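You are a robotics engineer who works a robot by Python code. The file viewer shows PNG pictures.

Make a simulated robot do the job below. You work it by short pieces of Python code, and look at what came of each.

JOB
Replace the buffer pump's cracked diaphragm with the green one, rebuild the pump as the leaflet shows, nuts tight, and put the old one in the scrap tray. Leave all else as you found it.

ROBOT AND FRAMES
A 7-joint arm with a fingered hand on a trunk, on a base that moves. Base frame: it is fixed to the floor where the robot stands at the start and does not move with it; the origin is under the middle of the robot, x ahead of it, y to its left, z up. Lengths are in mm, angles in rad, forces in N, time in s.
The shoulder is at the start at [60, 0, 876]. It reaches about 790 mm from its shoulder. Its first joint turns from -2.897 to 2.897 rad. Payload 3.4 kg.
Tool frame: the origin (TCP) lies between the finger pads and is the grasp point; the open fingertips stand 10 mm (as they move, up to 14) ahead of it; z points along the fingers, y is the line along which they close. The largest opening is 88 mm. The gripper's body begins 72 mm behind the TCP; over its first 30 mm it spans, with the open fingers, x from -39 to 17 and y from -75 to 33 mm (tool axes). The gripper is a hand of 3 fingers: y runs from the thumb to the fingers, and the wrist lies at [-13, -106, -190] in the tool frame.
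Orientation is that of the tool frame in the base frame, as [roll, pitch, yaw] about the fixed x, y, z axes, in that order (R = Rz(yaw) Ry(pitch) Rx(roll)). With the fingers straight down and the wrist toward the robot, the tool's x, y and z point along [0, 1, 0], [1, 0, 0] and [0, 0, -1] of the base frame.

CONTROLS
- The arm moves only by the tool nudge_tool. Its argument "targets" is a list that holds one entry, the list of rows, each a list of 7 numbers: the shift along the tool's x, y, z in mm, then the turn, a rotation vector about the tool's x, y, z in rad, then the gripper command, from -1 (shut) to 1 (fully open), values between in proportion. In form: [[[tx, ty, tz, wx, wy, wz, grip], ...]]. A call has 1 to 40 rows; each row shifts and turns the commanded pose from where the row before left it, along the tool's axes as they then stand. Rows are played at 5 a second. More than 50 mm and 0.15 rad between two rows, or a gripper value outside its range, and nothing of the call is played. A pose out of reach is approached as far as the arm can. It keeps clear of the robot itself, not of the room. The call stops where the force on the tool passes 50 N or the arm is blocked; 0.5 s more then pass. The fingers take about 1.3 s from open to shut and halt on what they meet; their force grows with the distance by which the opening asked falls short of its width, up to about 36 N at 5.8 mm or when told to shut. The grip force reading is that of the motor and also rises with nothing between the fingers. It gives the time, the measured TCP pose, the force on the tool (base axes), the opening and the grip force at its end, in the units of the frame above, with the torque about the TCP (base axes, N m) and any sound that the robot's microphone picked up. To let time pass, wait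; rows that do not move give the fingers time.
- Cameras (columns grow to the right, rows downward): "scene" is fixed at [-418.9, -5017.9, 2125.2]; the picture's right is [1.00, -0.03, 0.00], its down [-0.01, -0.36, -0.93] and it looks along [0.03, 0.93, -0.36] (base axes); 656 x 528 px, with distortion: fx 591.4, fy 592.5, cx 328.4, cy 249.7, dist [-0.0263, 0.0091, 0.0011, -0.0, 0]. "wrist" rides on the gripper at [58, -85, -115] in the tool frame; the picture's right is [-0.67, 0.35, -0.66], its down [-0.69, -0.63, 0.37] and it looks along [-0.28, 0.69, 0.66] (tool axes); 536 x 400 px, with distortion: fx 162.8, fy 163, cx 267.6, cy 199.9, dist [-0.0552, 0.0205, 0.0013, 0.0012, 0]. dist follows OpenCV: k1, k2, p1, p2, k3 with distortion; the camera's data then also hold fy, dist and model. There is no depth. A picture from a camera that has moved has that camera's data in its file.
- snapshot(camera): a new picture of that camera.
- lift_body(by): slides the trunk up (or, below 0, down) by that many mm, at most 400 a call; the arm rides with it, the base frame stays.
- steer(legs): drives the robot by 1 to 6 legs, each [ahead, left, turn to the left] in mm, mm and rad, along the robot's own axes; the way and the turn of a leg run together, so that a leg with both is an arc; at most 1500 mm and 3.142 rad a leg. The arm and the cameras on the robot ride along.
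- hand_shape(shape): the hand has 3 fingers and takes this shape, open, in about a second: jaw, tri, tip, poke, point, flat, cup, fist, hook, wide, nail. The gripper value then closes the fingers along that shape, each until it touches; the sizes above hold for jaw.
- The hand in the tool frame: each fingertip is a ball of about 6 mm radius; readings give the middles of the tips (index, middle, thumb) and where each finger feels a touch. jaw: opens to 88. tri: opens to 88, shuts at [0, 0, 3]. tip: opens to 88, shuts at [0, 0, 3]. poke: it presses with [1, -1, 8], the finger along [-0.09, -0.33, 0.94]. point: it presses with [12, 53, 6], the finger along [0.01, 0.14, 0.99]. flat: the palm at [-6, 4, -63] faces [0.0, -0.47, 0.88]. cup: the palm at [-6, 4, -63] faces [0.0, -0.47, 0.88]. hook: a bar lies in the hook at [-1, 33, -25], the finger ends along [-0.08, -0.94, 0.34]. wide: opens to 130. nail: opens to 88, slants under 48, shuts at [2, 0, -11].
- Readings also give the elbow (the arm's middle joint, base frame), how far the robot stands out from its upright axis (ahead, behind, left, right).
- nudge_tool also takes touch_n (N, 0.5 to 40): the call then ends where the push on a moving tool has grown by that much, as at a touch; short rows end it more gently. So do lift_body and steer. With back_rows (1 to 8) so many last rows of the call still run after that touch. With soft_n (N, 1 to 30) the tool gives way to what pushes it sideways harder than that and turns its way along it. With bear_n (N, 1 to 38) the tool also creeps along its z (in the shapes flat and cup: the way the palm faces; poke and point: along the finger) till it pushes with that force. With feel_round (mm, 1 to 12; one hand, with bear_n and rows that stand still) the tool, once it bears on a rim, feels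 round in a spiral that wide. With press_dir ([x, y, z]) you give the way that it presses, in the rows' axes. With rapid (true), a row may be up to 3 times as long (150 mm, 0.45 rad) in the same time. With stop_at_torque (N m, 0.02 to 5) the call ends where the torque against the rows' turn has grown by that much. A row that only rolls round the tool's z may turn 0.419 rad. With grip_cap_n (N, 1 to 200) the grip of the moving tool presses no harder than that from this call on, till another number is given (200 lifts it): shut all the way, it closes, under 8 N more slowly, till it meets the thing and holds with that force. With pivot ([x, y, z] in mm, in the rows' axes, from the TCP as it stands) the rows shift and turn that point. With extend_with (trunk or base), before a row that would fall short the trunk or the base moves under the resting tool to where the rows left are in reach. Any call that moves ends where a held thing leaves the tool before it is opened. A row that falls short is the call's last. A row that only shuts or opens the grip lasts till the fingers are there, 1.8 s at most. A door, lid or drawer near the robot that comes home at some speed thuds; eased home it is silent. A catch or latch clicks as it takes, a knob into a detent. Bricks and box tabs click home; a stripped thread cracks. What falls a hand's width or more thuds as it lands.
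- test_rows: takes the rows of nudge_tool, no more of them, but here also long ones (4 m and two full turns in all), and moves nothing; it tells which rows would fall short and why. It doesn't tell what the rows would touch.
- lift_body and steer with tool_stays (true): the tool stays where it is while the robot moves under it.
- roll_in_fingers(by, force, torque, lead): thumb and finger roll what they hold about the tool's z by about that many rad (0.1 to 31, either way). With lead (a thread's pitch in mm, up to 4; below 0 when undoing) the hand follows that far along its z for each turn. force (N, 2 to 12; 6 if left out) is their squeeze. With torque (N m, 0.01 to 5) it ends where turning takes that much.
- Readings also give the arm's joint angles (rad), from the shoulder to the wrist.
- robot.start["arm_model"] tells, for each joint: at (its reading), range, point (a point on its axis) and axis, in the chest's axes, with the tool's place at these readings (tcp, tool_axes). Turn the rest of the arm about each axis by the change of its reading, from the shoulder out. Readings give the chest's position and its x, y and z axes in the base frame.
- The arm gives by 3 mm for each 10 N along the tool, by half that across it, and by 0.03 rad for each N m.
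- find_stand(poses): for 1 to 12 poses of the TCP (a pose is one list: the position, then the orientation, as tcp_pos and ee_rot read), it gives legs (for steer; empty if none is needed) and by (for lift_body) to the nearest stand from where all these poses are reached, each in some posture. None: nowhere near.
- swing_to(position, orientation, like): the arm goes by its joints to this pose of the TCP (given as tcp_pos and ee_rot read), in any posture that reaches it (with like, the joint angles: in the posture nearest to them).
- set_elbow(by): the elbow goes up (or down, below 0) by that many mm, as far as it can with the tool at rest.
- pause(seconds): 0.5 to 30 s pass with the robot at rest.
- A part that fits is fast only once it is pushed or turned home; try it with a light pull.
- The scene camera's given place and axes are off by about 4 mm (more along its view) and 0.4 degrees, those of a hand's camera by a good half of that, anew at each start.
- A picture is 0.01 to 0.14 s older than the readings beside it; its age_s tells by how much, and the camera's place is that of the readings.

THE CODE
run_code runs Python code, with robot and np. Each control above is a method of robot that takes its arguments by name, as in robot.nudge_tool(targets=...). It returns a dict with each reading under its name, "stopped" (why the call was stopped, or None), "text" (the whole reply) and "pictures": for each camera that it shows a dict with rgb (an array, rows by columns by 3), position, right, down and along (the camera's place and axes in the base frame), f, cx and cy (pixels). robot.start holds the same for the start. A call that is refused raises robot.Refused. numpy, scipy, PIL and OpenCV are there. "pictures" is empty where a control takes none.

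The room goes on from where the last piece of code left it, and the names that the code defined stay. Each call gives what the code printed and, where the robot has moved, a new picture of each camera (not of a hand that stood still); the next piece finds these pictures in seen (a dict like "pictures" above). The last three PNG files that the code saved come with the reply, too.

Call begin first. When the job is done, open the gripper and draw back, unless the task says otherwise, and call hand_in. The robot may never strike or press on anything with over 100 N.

Request:
begin()

```text
The code runs in /workdir/runs/start0.
t: 0.0
tcp_pos: [153.7, 325.9, 1116.3]
ee_rot: [3.141, 0.003, 1.571]
wrist_force: [0.5, 0.2, 0.5]
torque: [0.0, 0.0, 0.03]
grip_width: 87.7
finger_force: 0.0
shape: jaw
fingertips: [[5.6, 48.6, 1.7], [-9.3, 50.4, 2.9], [0.0, -51.5, 1.1]]
joint angles: [-1.419, 0.073, 0.211, 1.018, -0.731, 1.977, 1.302]
elbow: [61.2, 55.0, 1133.2]
trunk travel left (down, up): [-349.0, 241.0]
robot x, y, heading: [0.0, -3.1, 0.002]
stands out: [245.0, 245.0, 403.0, 236.0]
chest position: [-0.6, 0.5, 875.6]
chest axes: [[1.0, 0.0, 0.0009], [0.0, 1.0, -0.001], [-0.0009, 0.001, 1.0]]
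at 0 s; pictures: scene, wrist
```

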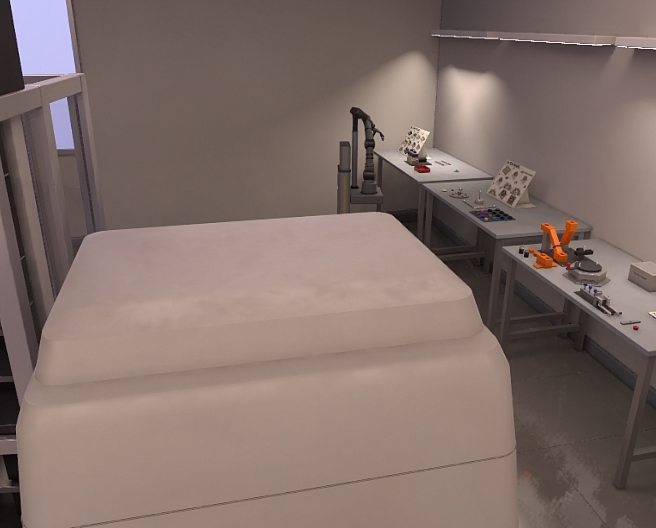

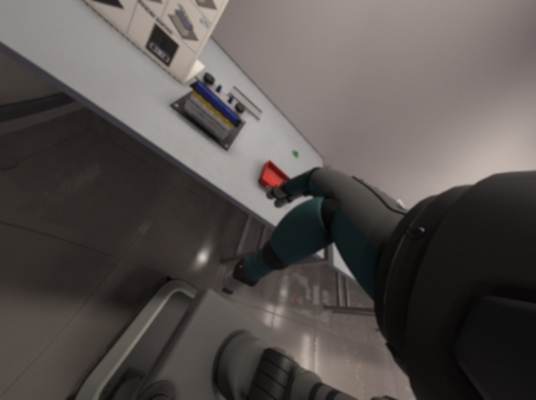

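```python
import pprint
from PIL import Image
s=robot.start
for k,v in s.items():
    if k not in('pictures','text'): print(k, v)
for k,p in s['pictures'].items():
    print(k,{a:b for a,b in p.items() if a!='rgb'})
im=Image.fromarray(s['pictures']['scene']['rgb'])
im.crop((320,90,500,230)).resize((1260,980),Image.LANCZOS).save('a.png')
im=Image.fromarray(s['pictures']['wrist']['rgb'])
im.crop((100,0,340,220)).resize((1200,1100),Image.LANCZOS).save('b.png')
```

```text
stopped None
t 0.0
tcp_pos [153.7, 325.9, 1116.3]
ee_rot [3.141, 0.003, 1.571]
wrist_force [0.5, 0.2, 0.5]
torque [0.0, 0.0, 0.03]
grip_width 87.7
finger_force 0.0
shape jaw
fingertips [[5.6, 48.6, 1.7], [-9.3, 50.4, 2.9], [0.0, -51.5, 1.1]]
joint angles [-1.419, 0.073, 0.211, 1.018, -0.731, 1.977, 1.302]
elbow [61.2, 55.0, 1133.2]
trunk travel left (down, up) [-349.0, 241.0]
robot x, y, heading [0.0, -3.1, 0.002]
stands out [245.0, 245.0, 403.0, 236.0]
chest position [-0.6, 0.5, 875.6]
chest axes [[1.0, 0.0, 0.0009], [0.0, 1.0, -0.001], [-0.0009, 0.001, 1.0]]
arm_model {'at': [-1.41825, 0.07383, 0.21084, 1.01788, -0.73077, 1.97763, 1.30289], 'range': [[-2.86234, 2.86234], [-1.46608, 2.05949], [-2.56563, 2.56563], [0.03491, 2.56563], [-2.86234, 2.86234], [-2.00713, 2.00713], [-3.00197, 3.00197]], 'point': [[60.6, -0.7, -153.2], [60.8, -0.9, 0.3], [61.7, 4.7, 78.2], [61.9, 51.9, 257.6], [59.0, 124.1, 334.0], [49.8, 311.0, 431.8], [91.9, 311.1, 375.9]], 'axis': [[-0.0009, 0.001, -1.0], [-0.9884, 0.152, 0.001], [0.0121, 0.0719, 0.9973], [-0.9982, -0.0576, 0.0163], [-0.0435, 0.8851, 0.4633], [-0.7707, 0.2654, -0.5793], [0.601, 0.0009, -0.7992]], 'slides': [False, False, False, False, False, False, False], 'tcp': [155.5, 323.9, 241.9], 'tool_axes': [[0.0, 1.0, 0.0011], [1.0, 0.0, -0.001], [-0.001, 0.0011, -1.0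]]}
scene {'position': array([ -418.9, -5017.9,  2125.2]), 'right': array([ 0.9996, -0.0269,  0.    ]), 'down': array([-0.0096, -0.3585, -0.9335]), 'along': array([ 0.0251,  0.9332, -0.3586]), 'f': 591.4, 'cx': 328.4, 'cy': 249.7, 'fy': 592.5, 'dist': array([-0.0263,  0.0091,  0.0011, -0.    ,  0.    ]), 'model': 'radial', 'age_s': 0.072}
wrist {'position': array([  69.4,  384.6, 1231.4]), 'right': array([ 0.3478, -0.6697,  0.6562]), 'down': array([-0.6296, -0.6854, -0.3658]), 'along': array([ 0.6947, -0.2859, -0.66  ]), 'f': 162.8, 'cx': 267.6, 'cy': 199.9, 'fy': 163.0, 'dist': array([-0.0552,  0.0205,  0.0013,  0.0012,  0.    ]), 'model': 'radial', 'age_s': 0.017}
at 0 s; pictures: a.png, b.png
```

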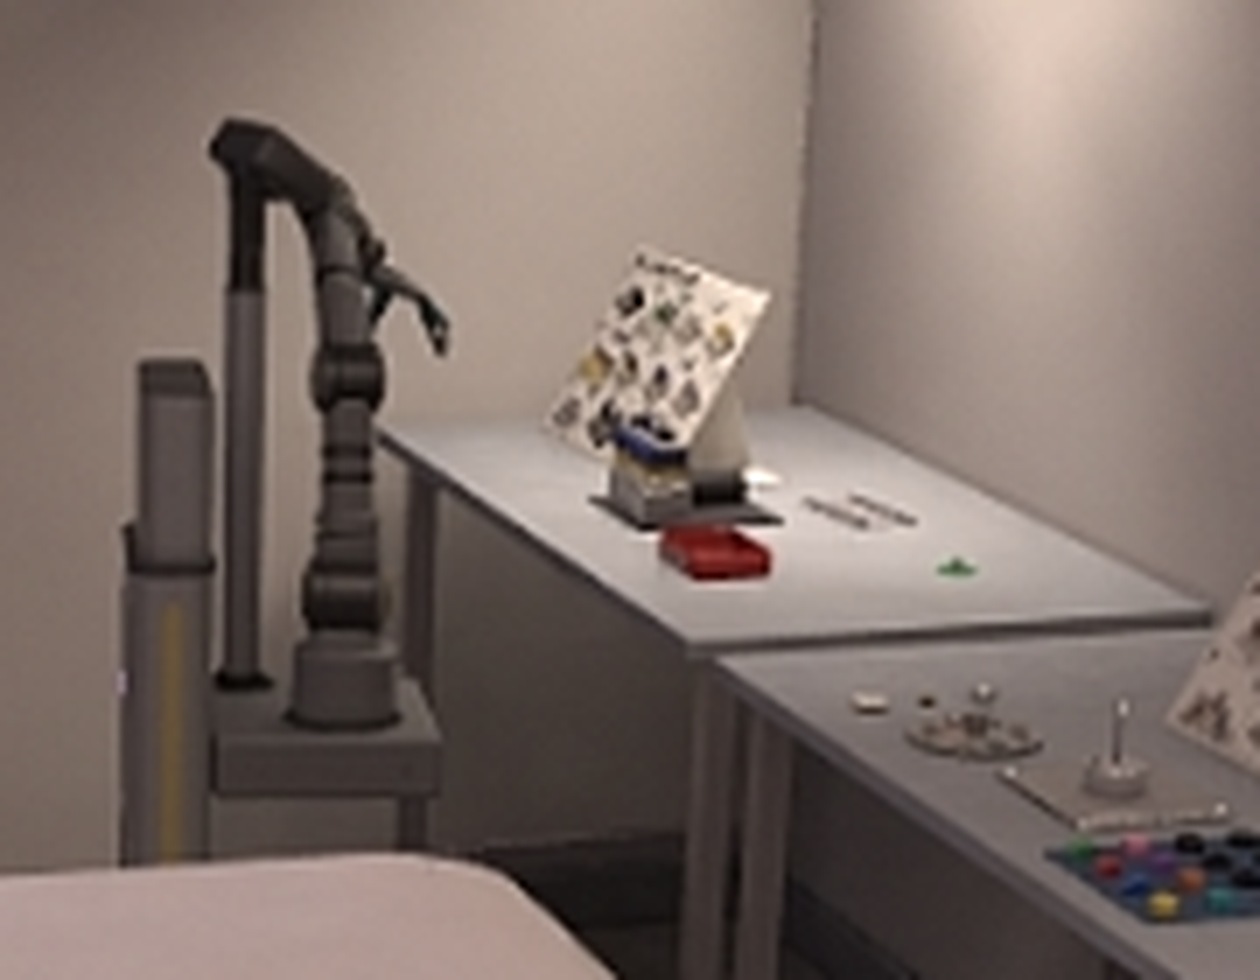

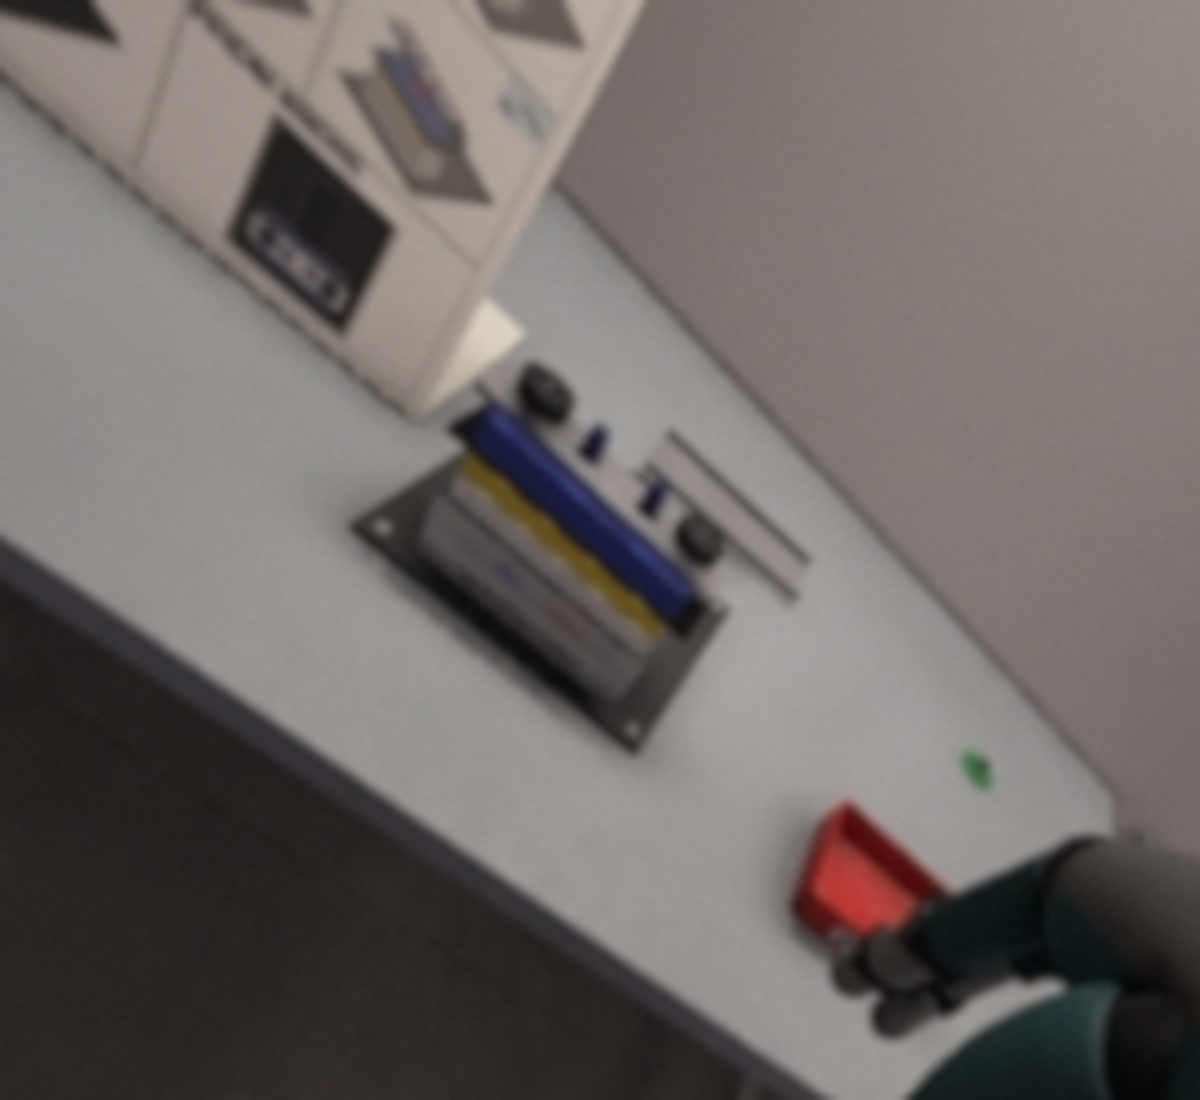

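```python
import cv2, numpy as np, time
from scipy.spatial.transform import Rotation as Rot
np.set_printoptions(precision=3,suppress=True,linewidth=160)
def Kof(p): return np.array([[p['f'],0,p['cx']],[0,p.get('fy',p['f']),p['cy']],[0,0,1.]])
def Rc(p): return np.array([p['right'],p['down'],p['along']]).T
def ray(p,u,v):
    n=cv2.undistortPointsIter(np.array([[[u,v]]],float),Kof(p),np.array(p['dist'],float),None,None,(3,100,1e-9))[0,0]
    d=Rc(p)@np.array([n[0],n[1],1.]); return np.array(p['position'],float),d/np.linalg.norm(d)
def proj(p,X):
    X=np.atleast_2d(np.array(X,float)); c=(X-p['position'])@Rc(p)
    return cv2.projectPoints(c,np.zeros(3),np.zeros(3),Kof(p),np.array(p['dist'],float))[0][:,0]
def onz(p,u,v,z):
    o,d=ray(p,u,v); return o+d*(z-o[2])/d[2]
def tri(obs):
    A=np.zeros((3,3));b=np.zeros(3);rs=[]
    for p,u,v in obs:
        o,d=ray(p,u,v);M=np.eye(3)-np.outer(d,d);A+=M;b+=M@o;rs.append((o,M))
    X=np.linalg.solve(A,b); return X,np.array([np.linalg.norm(M@(X-o)) for o,M in rs])
S=robot.start['pictures']['scene'];W=robot.start['pictures']['wrist']
def sc(x,y): return 320+x/7-0.5,90+y/7-0.5
def wr(x,y): return 100+x/5-0.5,y/5-0.5
print('green',tri([(S,*sc(957,568)),(W,*wr(977,770))]))
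print('plate near right',tri([(S,*sc(645,528)),(W,*wr(637,750))]))
print('plate near left',tri([(S,*sc(588,499)),(W,*wr(352,527))]))
print('plate far right',tri([(S,*sc(783,520)),(W,*wr(727,608))]))
print('tray',tri([(S,*sc(715,545)),(W,*wr(870,880))]))
print('table corner',tri([(S,*sc(1215,610)),(W,*wr(1113,795))]))
```

```text
green (array([877.938, 211.862, 860.386]), array([12.618, 12.618]))
plate near right (array([503.403, 436.988, 864.727]), array([13.208, 13.208]))
plate near left (array([455.516, 625.316, 865.172]), array([10.456, 10.456]))
plate far right (array([701.669, 481.22 , 864.785]), array([11.42, 11.42]))
tray (array([567.791, 258.22 , 883.762]), array([11.163, 11.163]))
table corner (array([1160.613,   10.261,  855.669]), array([9.945, 9.945]))
at 0 s; pictures: none, as the robot has not moved
```

```python
for n,(u,v) in dict(edge1=wr(0,535),edge2=wr(830,1095),back1=wr(555,182),back2=wr(1113,795),green=wr(977,770),pNR=wr(637,750),pNL=wr(352,527),pFR=wr(727,608),leafR=wr(415,415),leafL=wr(0,75),rail1=wr(668,433),rail1b=wr(808,562),rail2=wr(645,467),rail2b=wr(797,600)).items():
    print(n,onz(W,u,v,860))
for n,(u,v) in dict(cNL=sc(690,645),cNR=sc(1215,610),cFL=sc(365,422),cFR=sc(800,405),green=sc(957,568),pNR=sc(645,528),pNL=sc(588,499),pFR=sc(783,520),leafL=sc(545,432)).items():
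    print(n,onz(S,u,v,860))
```

```text
edge1 [294.851 658.551 860.   ]
edge2 [392.747 198.709 860.   ]
back1 [952.314 873.27  860.   ]
back2 [1118.79    22.289  860.   ]
green [849.552 215.506 860.   ]
pNR [488.853 435.486 860.   ]
pNL [445.897 623.176 860.   ]
pFR [687.556 478.885 860.   ]
leafR [557.784 679.785 860.   ]
leafL [493.738 871.618 860.   ]
rail1 [805.114 626.921 860.   ]
rail1b [853.749 474.786 860.   ]
rail2 [736.222 605.091 860.   ]
rail2b [787.334 452.522 860.   ]
cNL [ 477.341 -130.732  860.   ]
cNR [1170.351   30.762  860.   ]
cFL [ 210.099 1226.4    860.   ]
cFR [ 899.397 1344.068  860.   ]
green [895.62  261.591 860.   ]
pNR [522.993 501.675 860.   ]
pNL [471.66  683.496 860.   ]
pFR [720.556 546.496 860.   ]
leafL [ 474.229 1145.666  860.   ]
at 0 s; pictures: none, as the robot has not moved
```

```python
def show(r,keys=('stopped','t','tcp_pos','ee_rot','wrist_force','torque','grip_width','finger_force')):
    print({k:r.get(k) for k in keys})
r=robot.lift_body(by=120); print(r['text'])
r=robot.steer(legs=[[0,0,0.21],[80,340,0]]); print(r['text'])
last=r
```

```text
t: 2.0
tcp_pos: [153.1, 327.0, 1235.9]
ee_rot: [3.14, 0.003, 1.571]
wrist_force: [0.3, -0.8, 0.2]
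torque: [0.02, -0.01, -0.01]
grip_width: 87.8
finger_force: 0.2
shape: jaw
fingertips: [[5.6, 48.6, 1.7], [-9.3, 50.4, 2.9], [0.0, -51.5, 1.1]]
joint angles: [-1.407, 0.072, 0.225, 1.025, -0.731, 1.976, 1.307]
elbow: [63.3, 54.0, 1254.1]
trunk travel left (down, up): [-469.0, 121.0]
robot x, y, heading: [0.0, -3.1, 0.002]
stands out: [245.0, 245.0, 404.0, 236.0]
chest position: [-0.5, 1.0, 996.1]
chest axes: [[1.0, 0.0, 0.0009], [0.0, 1.0, -0.001], [-0.0009, 0.001, 1.0]]
t: 5.2
tcp_pos: [88.4, 693.8, 1236.4]
ee_rot: [3.139, 0.002, 1.785]
wrist_force: [-0.8, 0.8, -0.4]
torque: [0.04, 0.01, -0.03]
grip_width: 87.8
finger_force: 0.1
shape: jaw
fingertips: [[5.6, 48.6, 1.7], [-9.3, 50.4, 2.9], [0.0, -51.5, 1.1]]
joint angles: [-1.407, 0.075, 0.225, 1.019, -0.733, 1.977, 1.306]
elbow: [58.8, 406.7, 1251.0]
trunk travel left (down, up): [-469.0, 121.0]
robot x, y, heading: [8.5, 345.4, 0.214]
stands out: [276.0, 266.0, 404.0, 270.0]
chest position: [8.1, 344.1, 995.6]
chest axes: [[0.9776, 0.2105, 0.0008], [-0.2105, 0.9776, -0.0013], [-0.0011, 0.001, 1.0]]
at 5 s; pictures: scene, wrist
```

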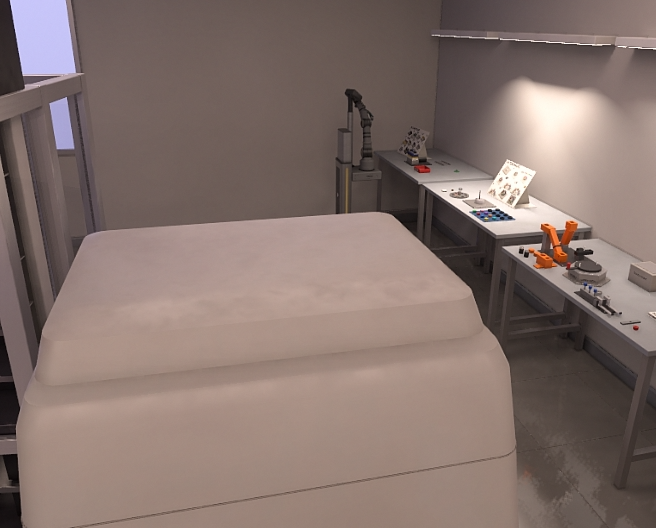

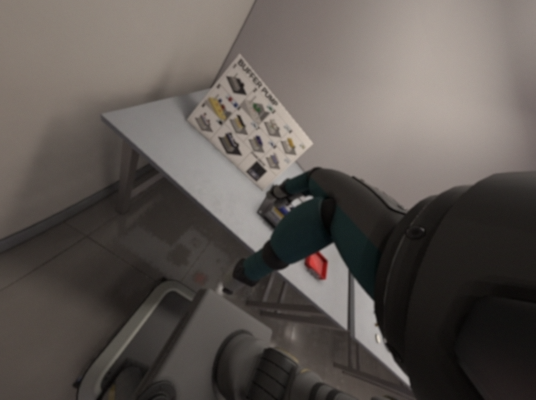

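```python
W1=seen['wrist']
def crop(p,box,scale,name,gam=1.0,grid=None):
    im=Image.fromarray(p['rgb']).crop(box)
    im=im.resize((int(im.width*scale),int(im.height*scale)),Image.BICUBIC)
    a=np.array(im).astype(float)/255
    if gam!=1: a=a**gam
    a=(a*255).astype(np.uint8).copy()
    if grid:
        for x in range((box[0]//grid+1)*grid,box[2],grid):
            X=int((x-box[0]+.5)*scale); cv2.line(a,(X,0),(X,12),(255,255,0),1); cv2.putText(a,str(x),(X-12,26),0,0.45,(255,255,0),1)
        for y in range((box[1]//grid+1)*grid,box[3],grid):
            Y=int((y-box[1]+.5)*scale); cv2.line(a,(0,Y),(12,Y),(255,255,0),1); cv2.putText(a,str(y),(14,Y+4),0,0.45,(255,255,0),1)
    Image.fromarray(a).save(name)
crop(W1,(170,40,350,290),5,'a.png',0.8,20)
TH=0.21
U=np.array([np.cos(TH),np.sin(TH),0]);V=np.array([-np.sin(TH),np.cos(TH),0]);Z=np.array([0,0,1.])
RT=np.array([U,V,Z]).T
def B(u,v=None,z=None):
    return RT@np.array(u if v is None else [u,v,z],float)
def T(X): return RT.T@np.array(X,float)
def Rof(r): return Rot.from_euler('xyz',r['ee_rot']).as_matrix()
def eul(R): return Rot.from_matrix(R).as_euler('xyz').tolist()
print({a:b for a,b in W1.items() if a!='rgb'})
```

```text
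{'position': array([  -6. ,  733.4, 1350.3]), 'right': array([ 0.48 , -0.58 ,  0.658]), 'down': array([-0.47 , -0.803, -0.366]), 'along': array([ 0.741, -0.134, -0.658]), 'f': 162.8, 'cx': 267.6, 'cy': 199.9, 'fy': 163.0, 'dist': array([-0.055,  0.021,  0.001,  0.001,  0.   ]), 'model': 'radial', 'age_s': 0.048}
at 5 s; pictures: a.png
```

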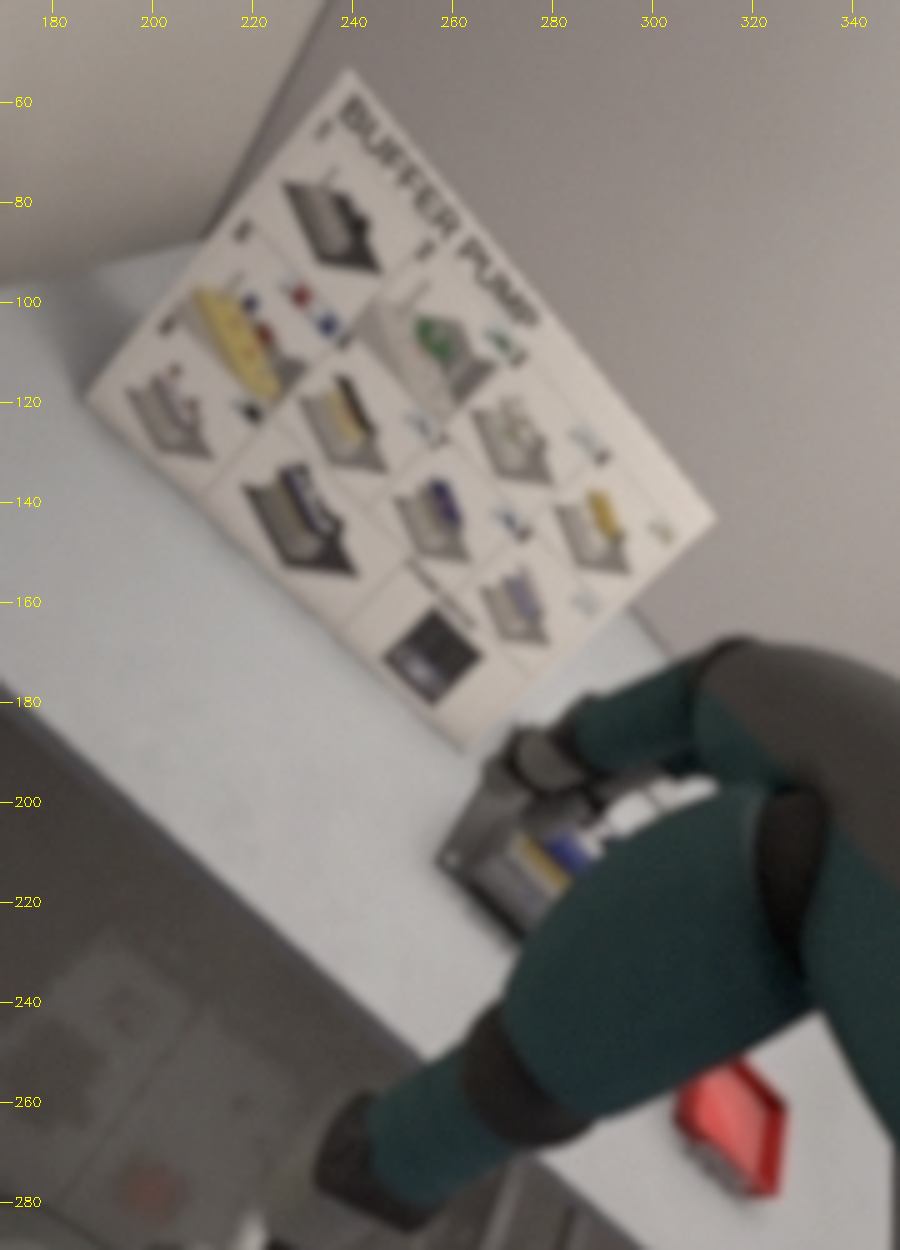

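```python
def c1(x,y): return 170+x/5-.5,40+y/5-.5
print('BR',[T(a) if i==0 else a for i,a in enumerate(tri([(W,*wr(415,415)),(W1,*c1(467,752))]))])
print('plate NL',[T(a) if i==0 else a for i,a in enumerate(tri([(W,*wr(352,527)),(W1,*c1(435,858))]))])
print('TL',[T(a) if i==0 else a for i,a in enumerate(tri([(S,*sc(640,245)),(W1,*c1(350,68))]))])
print('TR',[T(a) if i==0 else a for i,a in enumerate(tri([(S,*sc(770,292)),(W1,*c1(718,518))]))])
print('BL',[T(a) if i==0 else a for i,a in enumerate(tri([(S,*sc(543,432)),(W1,*c1(85,398))]))])
print(T(onz(W1,*c1(85,398),860)),T(onz(W1,*c1(467,752),860)))
print(T(onz(W1,*c1(0,680),860)),T(onz(W1,*c1(640,1248),860)))
```

```text
BR [array([692.623, 550.238, 856.814]), array([0.446, 0.446])]
plate NL [array([579.775, 521.306, 848.657]), array([0.684, 0.684])]
TL [array([ 819.877,  980.896, 1126.805]), array([15.295, 15.295])]
TR [array([ 850.52 ,  559.972, 1127.354]), array([14.334, 14.334])]
BL [array([669.275, 966.326, 863.663]), array([12.819, 12.819])]
[654.755 965.243 860.   ] [689.739 551.1   860.   ]
[428.375 831.193 860.   ] [421.278 193.78  860.   ]
at 5 s; pictures: none, as the robot has not moved
```

```python
CAMT=np.array([58,-85,-115.])
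st={'r':last,'grip':1.0}
def upd(r):
    if r.get('tcp_pos') is not None: st['r']=r
    return r
def P(): return T(st['r']['tcp_pos'])
def RR(): return RT.T@Rof(st['r'])
def Rd(yaw=0,pitch=0,roll=0):
    R0=np.array([[0,1,0],[1,0,0],[0,0,-1.]])
    return Rot.from_euler('z',yaw).as_matrix()@Rot.from_euler('y',-pitch).as_matrix()@Rot.from_euler('x',roll).as_matrix()@R0
def rows_to(p,R,p0=None,R0=None,step=40,astep=0.12,grip=None):
    p0=P() if p0 is None else p0; R0=RR() if R0 is None else R0
    g=st['grip'] if grip is None else grip
    p=np.array(p,float); w=Rot.from_matrix(R0.T@R).as_rotvec()
    n=int(max(1,np.ceil(np.linalg.norm(p-p0)/step),np.ceil(np.linalg.norm(w)/astep)))
    rows=[];Rk=R0.copy()
    for i in range(n):
        rows.append([*map(float,Rk.T@(p-p0)/n),*map(float,w/n),float(g)]); Rk=Rk@Rot.from_rotvec(w/n).as_matrix()
    return rows
def brief(r):
    R=RT.T@Rof(r)
    print('stop',r['stopped'],'t',r['t'],'P',T(r['tcp_pos']).round(1),'yaw %.3f'%np.arctan2(R[1,1],R[0,1]),'zax',R[:,2].round(3),'F',T(r['wrist_force']).round(1),'M',T(r['torque']).round(2),'w',r['grip_width'],'ff',r['finger_force'],{k:r[k] for k in r if 'sound' in k or 'touch' in k or 'heard' in k})
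def nud(rows,q=False,**k):
    r=upd(robot.nudge_tool(targets=[rows],**k)); st['grip']=rows[-1][6]
    if not q: brief(r)
    return r
def go(p,R=None,step=40,astep=0.12,grip=None,q=False,**k):
    R=RR() if R is None else R
    rows=rows_to(p,R,step=step,astep=astep,grip=grip)
    for i in range(0,len(rows),40):
        r=nud(rows[i:i+40],q=q,**k)
        if r['stopped']: 
            print(r['text']);break
    return r
def test(p,R):
    r=robot.test_rows(targets=[rows_to(p,R)]); print(r['text']); return r
def snap(c='wrist'):
    return robot.snapshot(camera=c)['pictures'][c]
Rct=Rof(robot.start).T@Rc(W)   # camera axes in tool frame
print(Rct, Rof(robot.start).T@(W['position']-np.array(robot.start['tcp_pos'])))
LO=np.array([690,550,855.]);LX=np.array([-25,420,0.]);LX/=np.linalg.norm(LX)
LY=np.array([158,10,272.]);LY-=LX*(LX@LY);LY/=np.linalg.norm(LY);LN=np.cross(LY,LX)
print(LN)
def view(X,R,px,dist):
    d=Rct@np.array([(px[0]-267.6)/162.8,(px[1]-199.9)/163,1]);d/=np.linalg.norm(d)
    d=R@d; c=np.array(X)-d*dist
    return c-R@CAMT,d
HAND=np.array([[x,y,z] for x in(-24,23) for y in(-57,62) for z in(-109,10)]+[[58,-85,-115],[-13,-106,-190]],float)
Rv=Rd(-0.3,0.15)
X=LO+LX*210+LY*160
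p,d=view(X,Rv,(200,125),290)
print(p,d,((p+HAND@Rv.T-LO)@LN).min())
test(p,Rv)
```

```text
[[-0.672 -0.684 -0.284]
 [ 0.348 -0.63   0.694]
 [-0.654  0.367  0.661]] [  58.372  -84.22  -115.326]
[-0.863 -0.051  0.503]
[ 592.57   675.022 1047.596] [ 0.844  0.014 -0.536] 116.40840541744517
every row is in reach
fingertips at the last pose, as now bent (base frame): [[490.0, 782.0, 1053.0], [490.0, 768.0, 1052.0], [392.0, 786.0, 1040.0]]
at 5 s; pictures: scene, wrist
```

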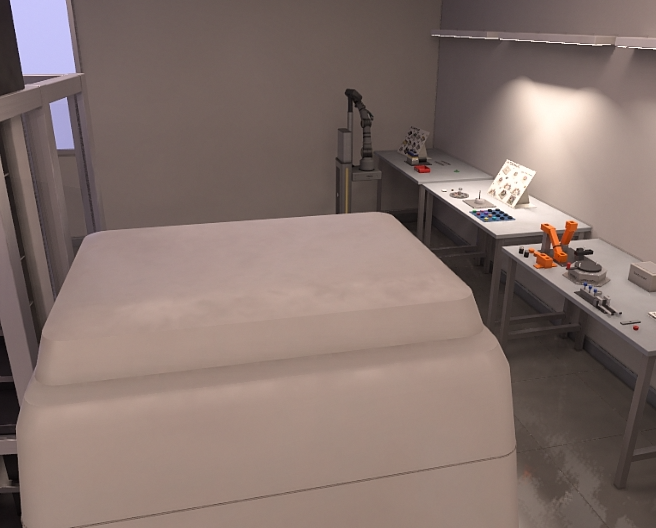

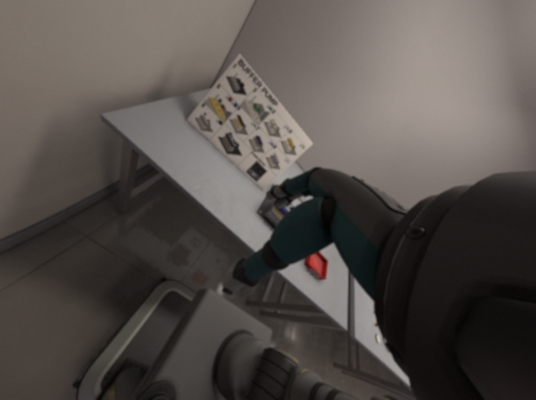

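```python
r=go(p,Rv); print(r['text'])
W2=snap()
crop(W2,(60,0,380,300),3.5,'a.png',0.9,20)
```

```text
stop None t 8.8 P [ 596.2  673.7 1049.4] yaw -0.296 zax [ 0.144 -0.042 -0.989] F [-0.  -0.1  0.6] M [-0.02 -0.01 -0.03] w 87.8 ff 0.1 {}
t: 8.8
tcp_pos: [442.7, 783.2, 1049.4]
ee_rot: [2.991, -0.002, 1.485]
wrist_force: [0.0, -0.1, 0.6]
torque: [-0.02, -0.01, -0.03]
grip_width: 87.8
finger_force: 0.1
shape: jaw
fingertips: [[5.6, 48.6, 1.7], [-9.3, 50.4, 2.9], [0.0, -51.5, 1.1]]
joint angles: [-0.888, 0.621, -0.087, 0.953, -0.693, 1.25, 1.246]
elbow: [150.8, 512.2, 1191.2]
joints allow a turn about the tool's z of: [0.349, -1.92]
trunk travel left (down, up): [-469.0, 121.0]
robot x, y, heading: [8.5, 345.3, 0.214]
stands out: [575.0, 266.0, 451.0, 270.0]
chest position: [8.6, 344.0, 995.6]
chest axes: [[0.9776, 0.2105, 0.0003], [-0.2105, 0.9776, -0.0012], [-0.0005, 0.0011, 1.0]]
at 9 s; pictures: scene, wrist, a.png
```

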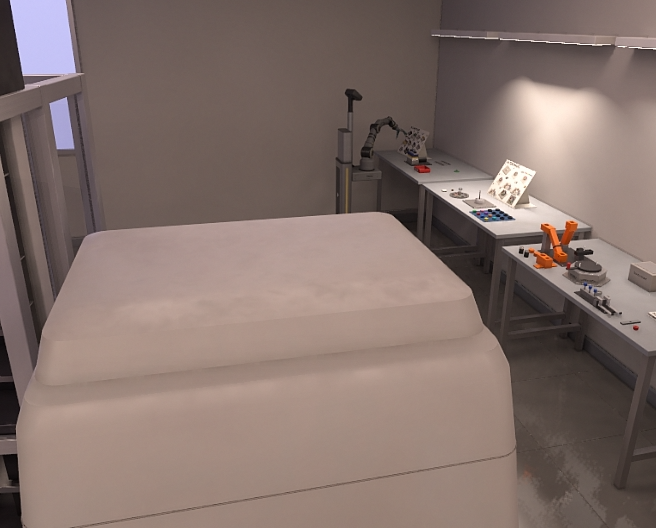

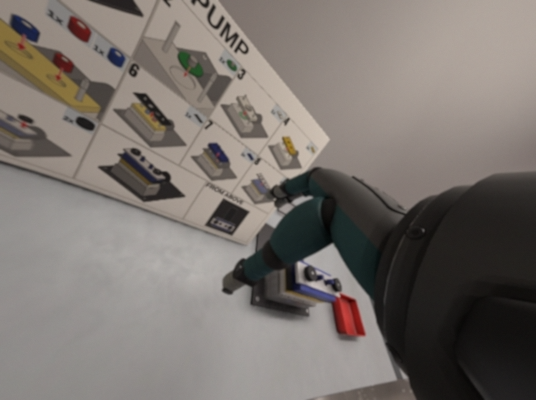

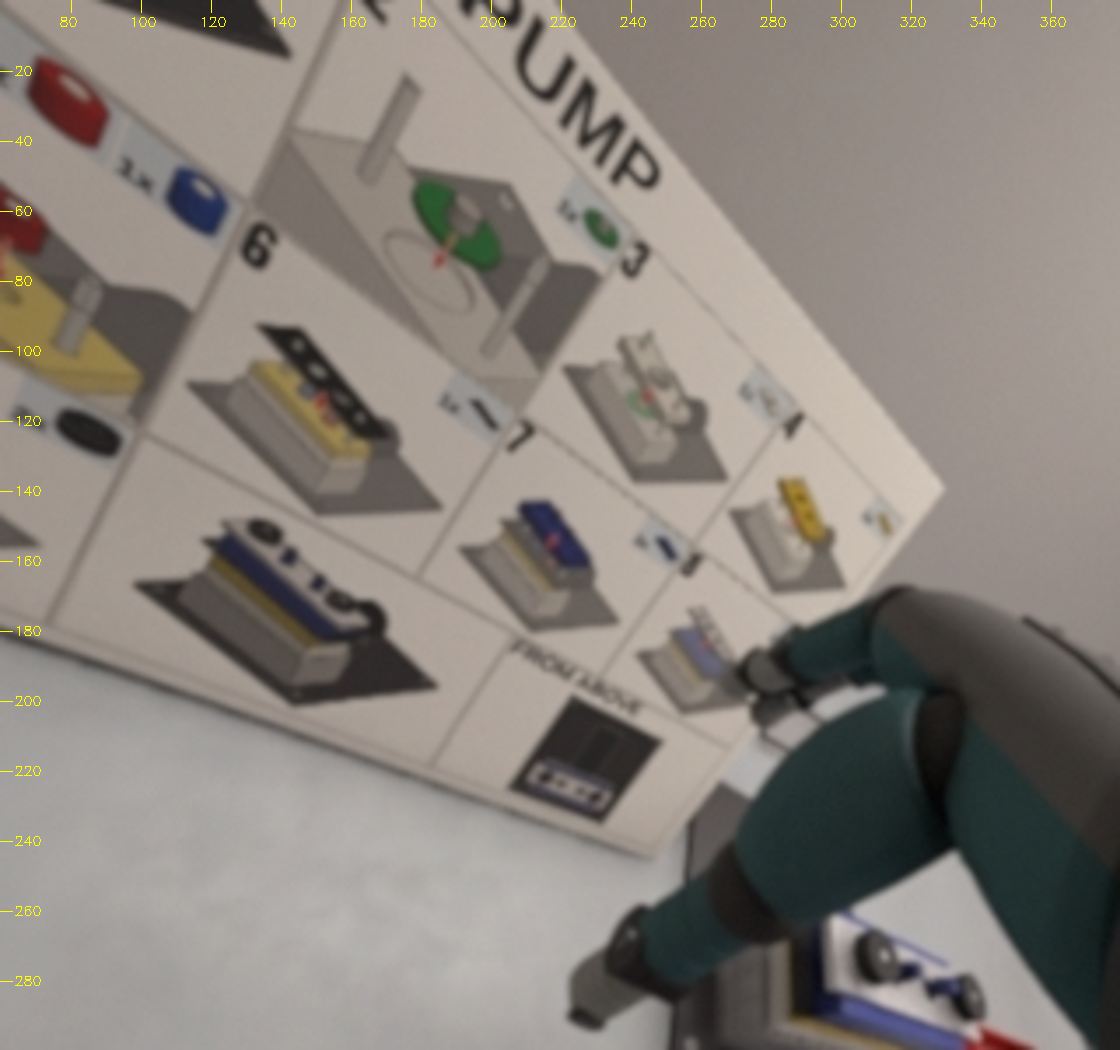

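```python
def c2(x,y): return 60+x/3.5-.5,y/3.5-.5
def triT(obs):
    X,e=tri(obs); return T(X),e.round(1)
TR,e=triT([(W2,*c2(946,488)),(W1,*c1(718,518))]);print(TR,e)
BR,e=triT([(W2,*c2(653,860)),(W1,*c1(467,752)),(W,*wr(415,415))]);print(BR,e)
M,e=triT([(W2,*c2(48,625)),(W1,*c1(207,495))]);print(M,e)
M2,e=triT([(W2,*c2(290,58)),(W1,*c1(380,273))]);print(M2,e)
pts=np.array([TR,BR,M,M2]);c=pts.mean(0);LN=np.linalg.svd(pts-c)[2][2];LN*=np.sign(LN[2]);print(LN,(pts-c)@LN)
LX=np.cross(LN,Z);LX/=np.linalg.norm(LX);LX*=np.sign(LX[1]);LY=np.cross(LX,LN);LY*=np.sign(LY[2]);LO=BR-LN*((BR-c)@LN)
print(LX,LY,(TR-LO)@LY,(TR-LO)@LX)
def rect(p,O,ax,ay,xr,yr,s):
    # picture: right = ax, down = ay
    xs=np.arange(xr[0],xr[1],1/s);ys=np.arange(yr[0],yr[1],1/s)
    X=O[None,None]+xs[None,:,None]*ax+ys[:,None,None]*ay
    c=(X@RT.T-p['position'])@Rc(p)
    x=c[...,0]/c[...,2];y=c[...,1]/c[...,2];k1,k2,p1,p2,k3=p['dist'];r2=x*x+y*y
    f=1+k1*r2+k2*r2*r2
    u=(x*f+2*p1*x*y+p2*(r2+2*x*x))*p['f']+p['cx'];v=(y*f+p1*(r2+2*y*y)+2*p2*x*y)*p['fy']+p['cy']
    u[c[...,2]<=0]=-9
    return cv2.remap(p['rgb'],u.astype(np.float32),v.astype(np.float32),cv2.INTER_CUBIC)
def save(a,name,gam=1.0,stretch=False):
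    a=a.astype(float)
    if stretch: a=a/np.percentile(a,99.5)*255
    Image.fromarray((np.clip(a/255,0,1)**gam*255).astype(np.uint8)).save(name)
save(rect(W2,LO,-LX,-LY,(-430,10),(-330,10),3),'a.png',0.9,True)
```

```text
[ 842.521  560.189 1114.818] [0.1 0.1]
[692.579 550.658 856.064] [1.5 1.2 0.3]
[667.445 854.881 869.116] [1. 1.]
[ 799.306  880.35  1041.115] [1.3 1.3]
[-0.84  -0.038  0.541] [ 6.571 -7.093  9.603 -9.082]
[-0.045  0.999  0.   ] [0.54  0.024 0.841] 298.8851144944133 2.7929656402648853
at 9 s; pictures: a.png
```

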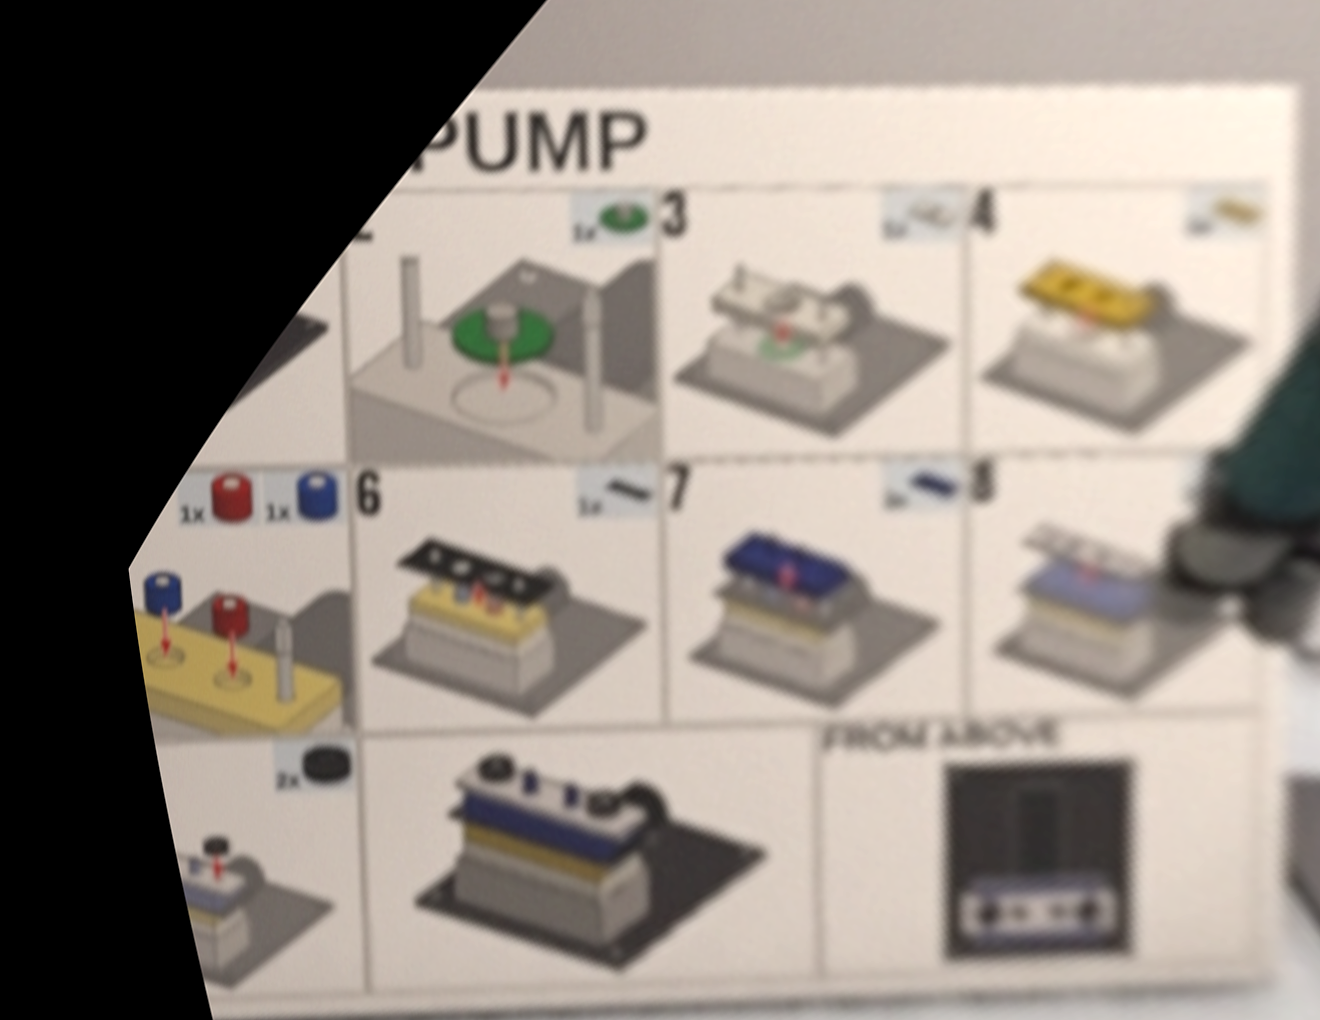

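```python
LV=[W2]
def clear(p,R): return ((p+HAND@R.T-LO)@LN).min()
for pp in ([600,800,1060],[660,640,1110],[670,540,1110]):
    pp=np.array(pp,float);print(clear(pp,Rv))
    go(pp,Rv); LV.append(snap())
save(rect(LV[1],LO,-LX,-LY,(-440,-100),(-330,10),3.5),'a.png',0.9,True)
save(rect(LV[2],LO,-LX,-LY,(-330,10),(-330,10),3.5),'b.png',0.9,True)
save(rect(LV[3],LO,-LX,-LY,(-240,10),(-300,10),4),'c.png',0.9,True)
```

```text
115.03533070775784
stop None t 9.9 P [ 595.4  720.6 1052.8] yaw -0.307 zax [ 0.142 -0.046 -0.989] F [ 0.   0.1 -0.5] M [-0.04 -0.03 -0.02] w 87.8 ff 0.1 {}
97.71764419828106
stop None t 10.9 P [ 619.6  687.5 1075.7] yaw -0.297 zax [ 0.141 -0.045 -0.989] F [ 0.1 -0.3 -0.1] M [-0.02 -0.01 -0.04] w 87.8 ff 0.0 {}
93.09048434132487
stop None t 12.5 P [ 671.3  538.3 1109. ] yaw -0.297 zax [ 0.143 -0.046 -0.989] F [1.  0.5 0.1] M [ 0.04 -0.01 -0.02] w 87.8 ff 0.1 {}
at 12 s; pictures: scene, wrist, a.png, b.png, c.png
```

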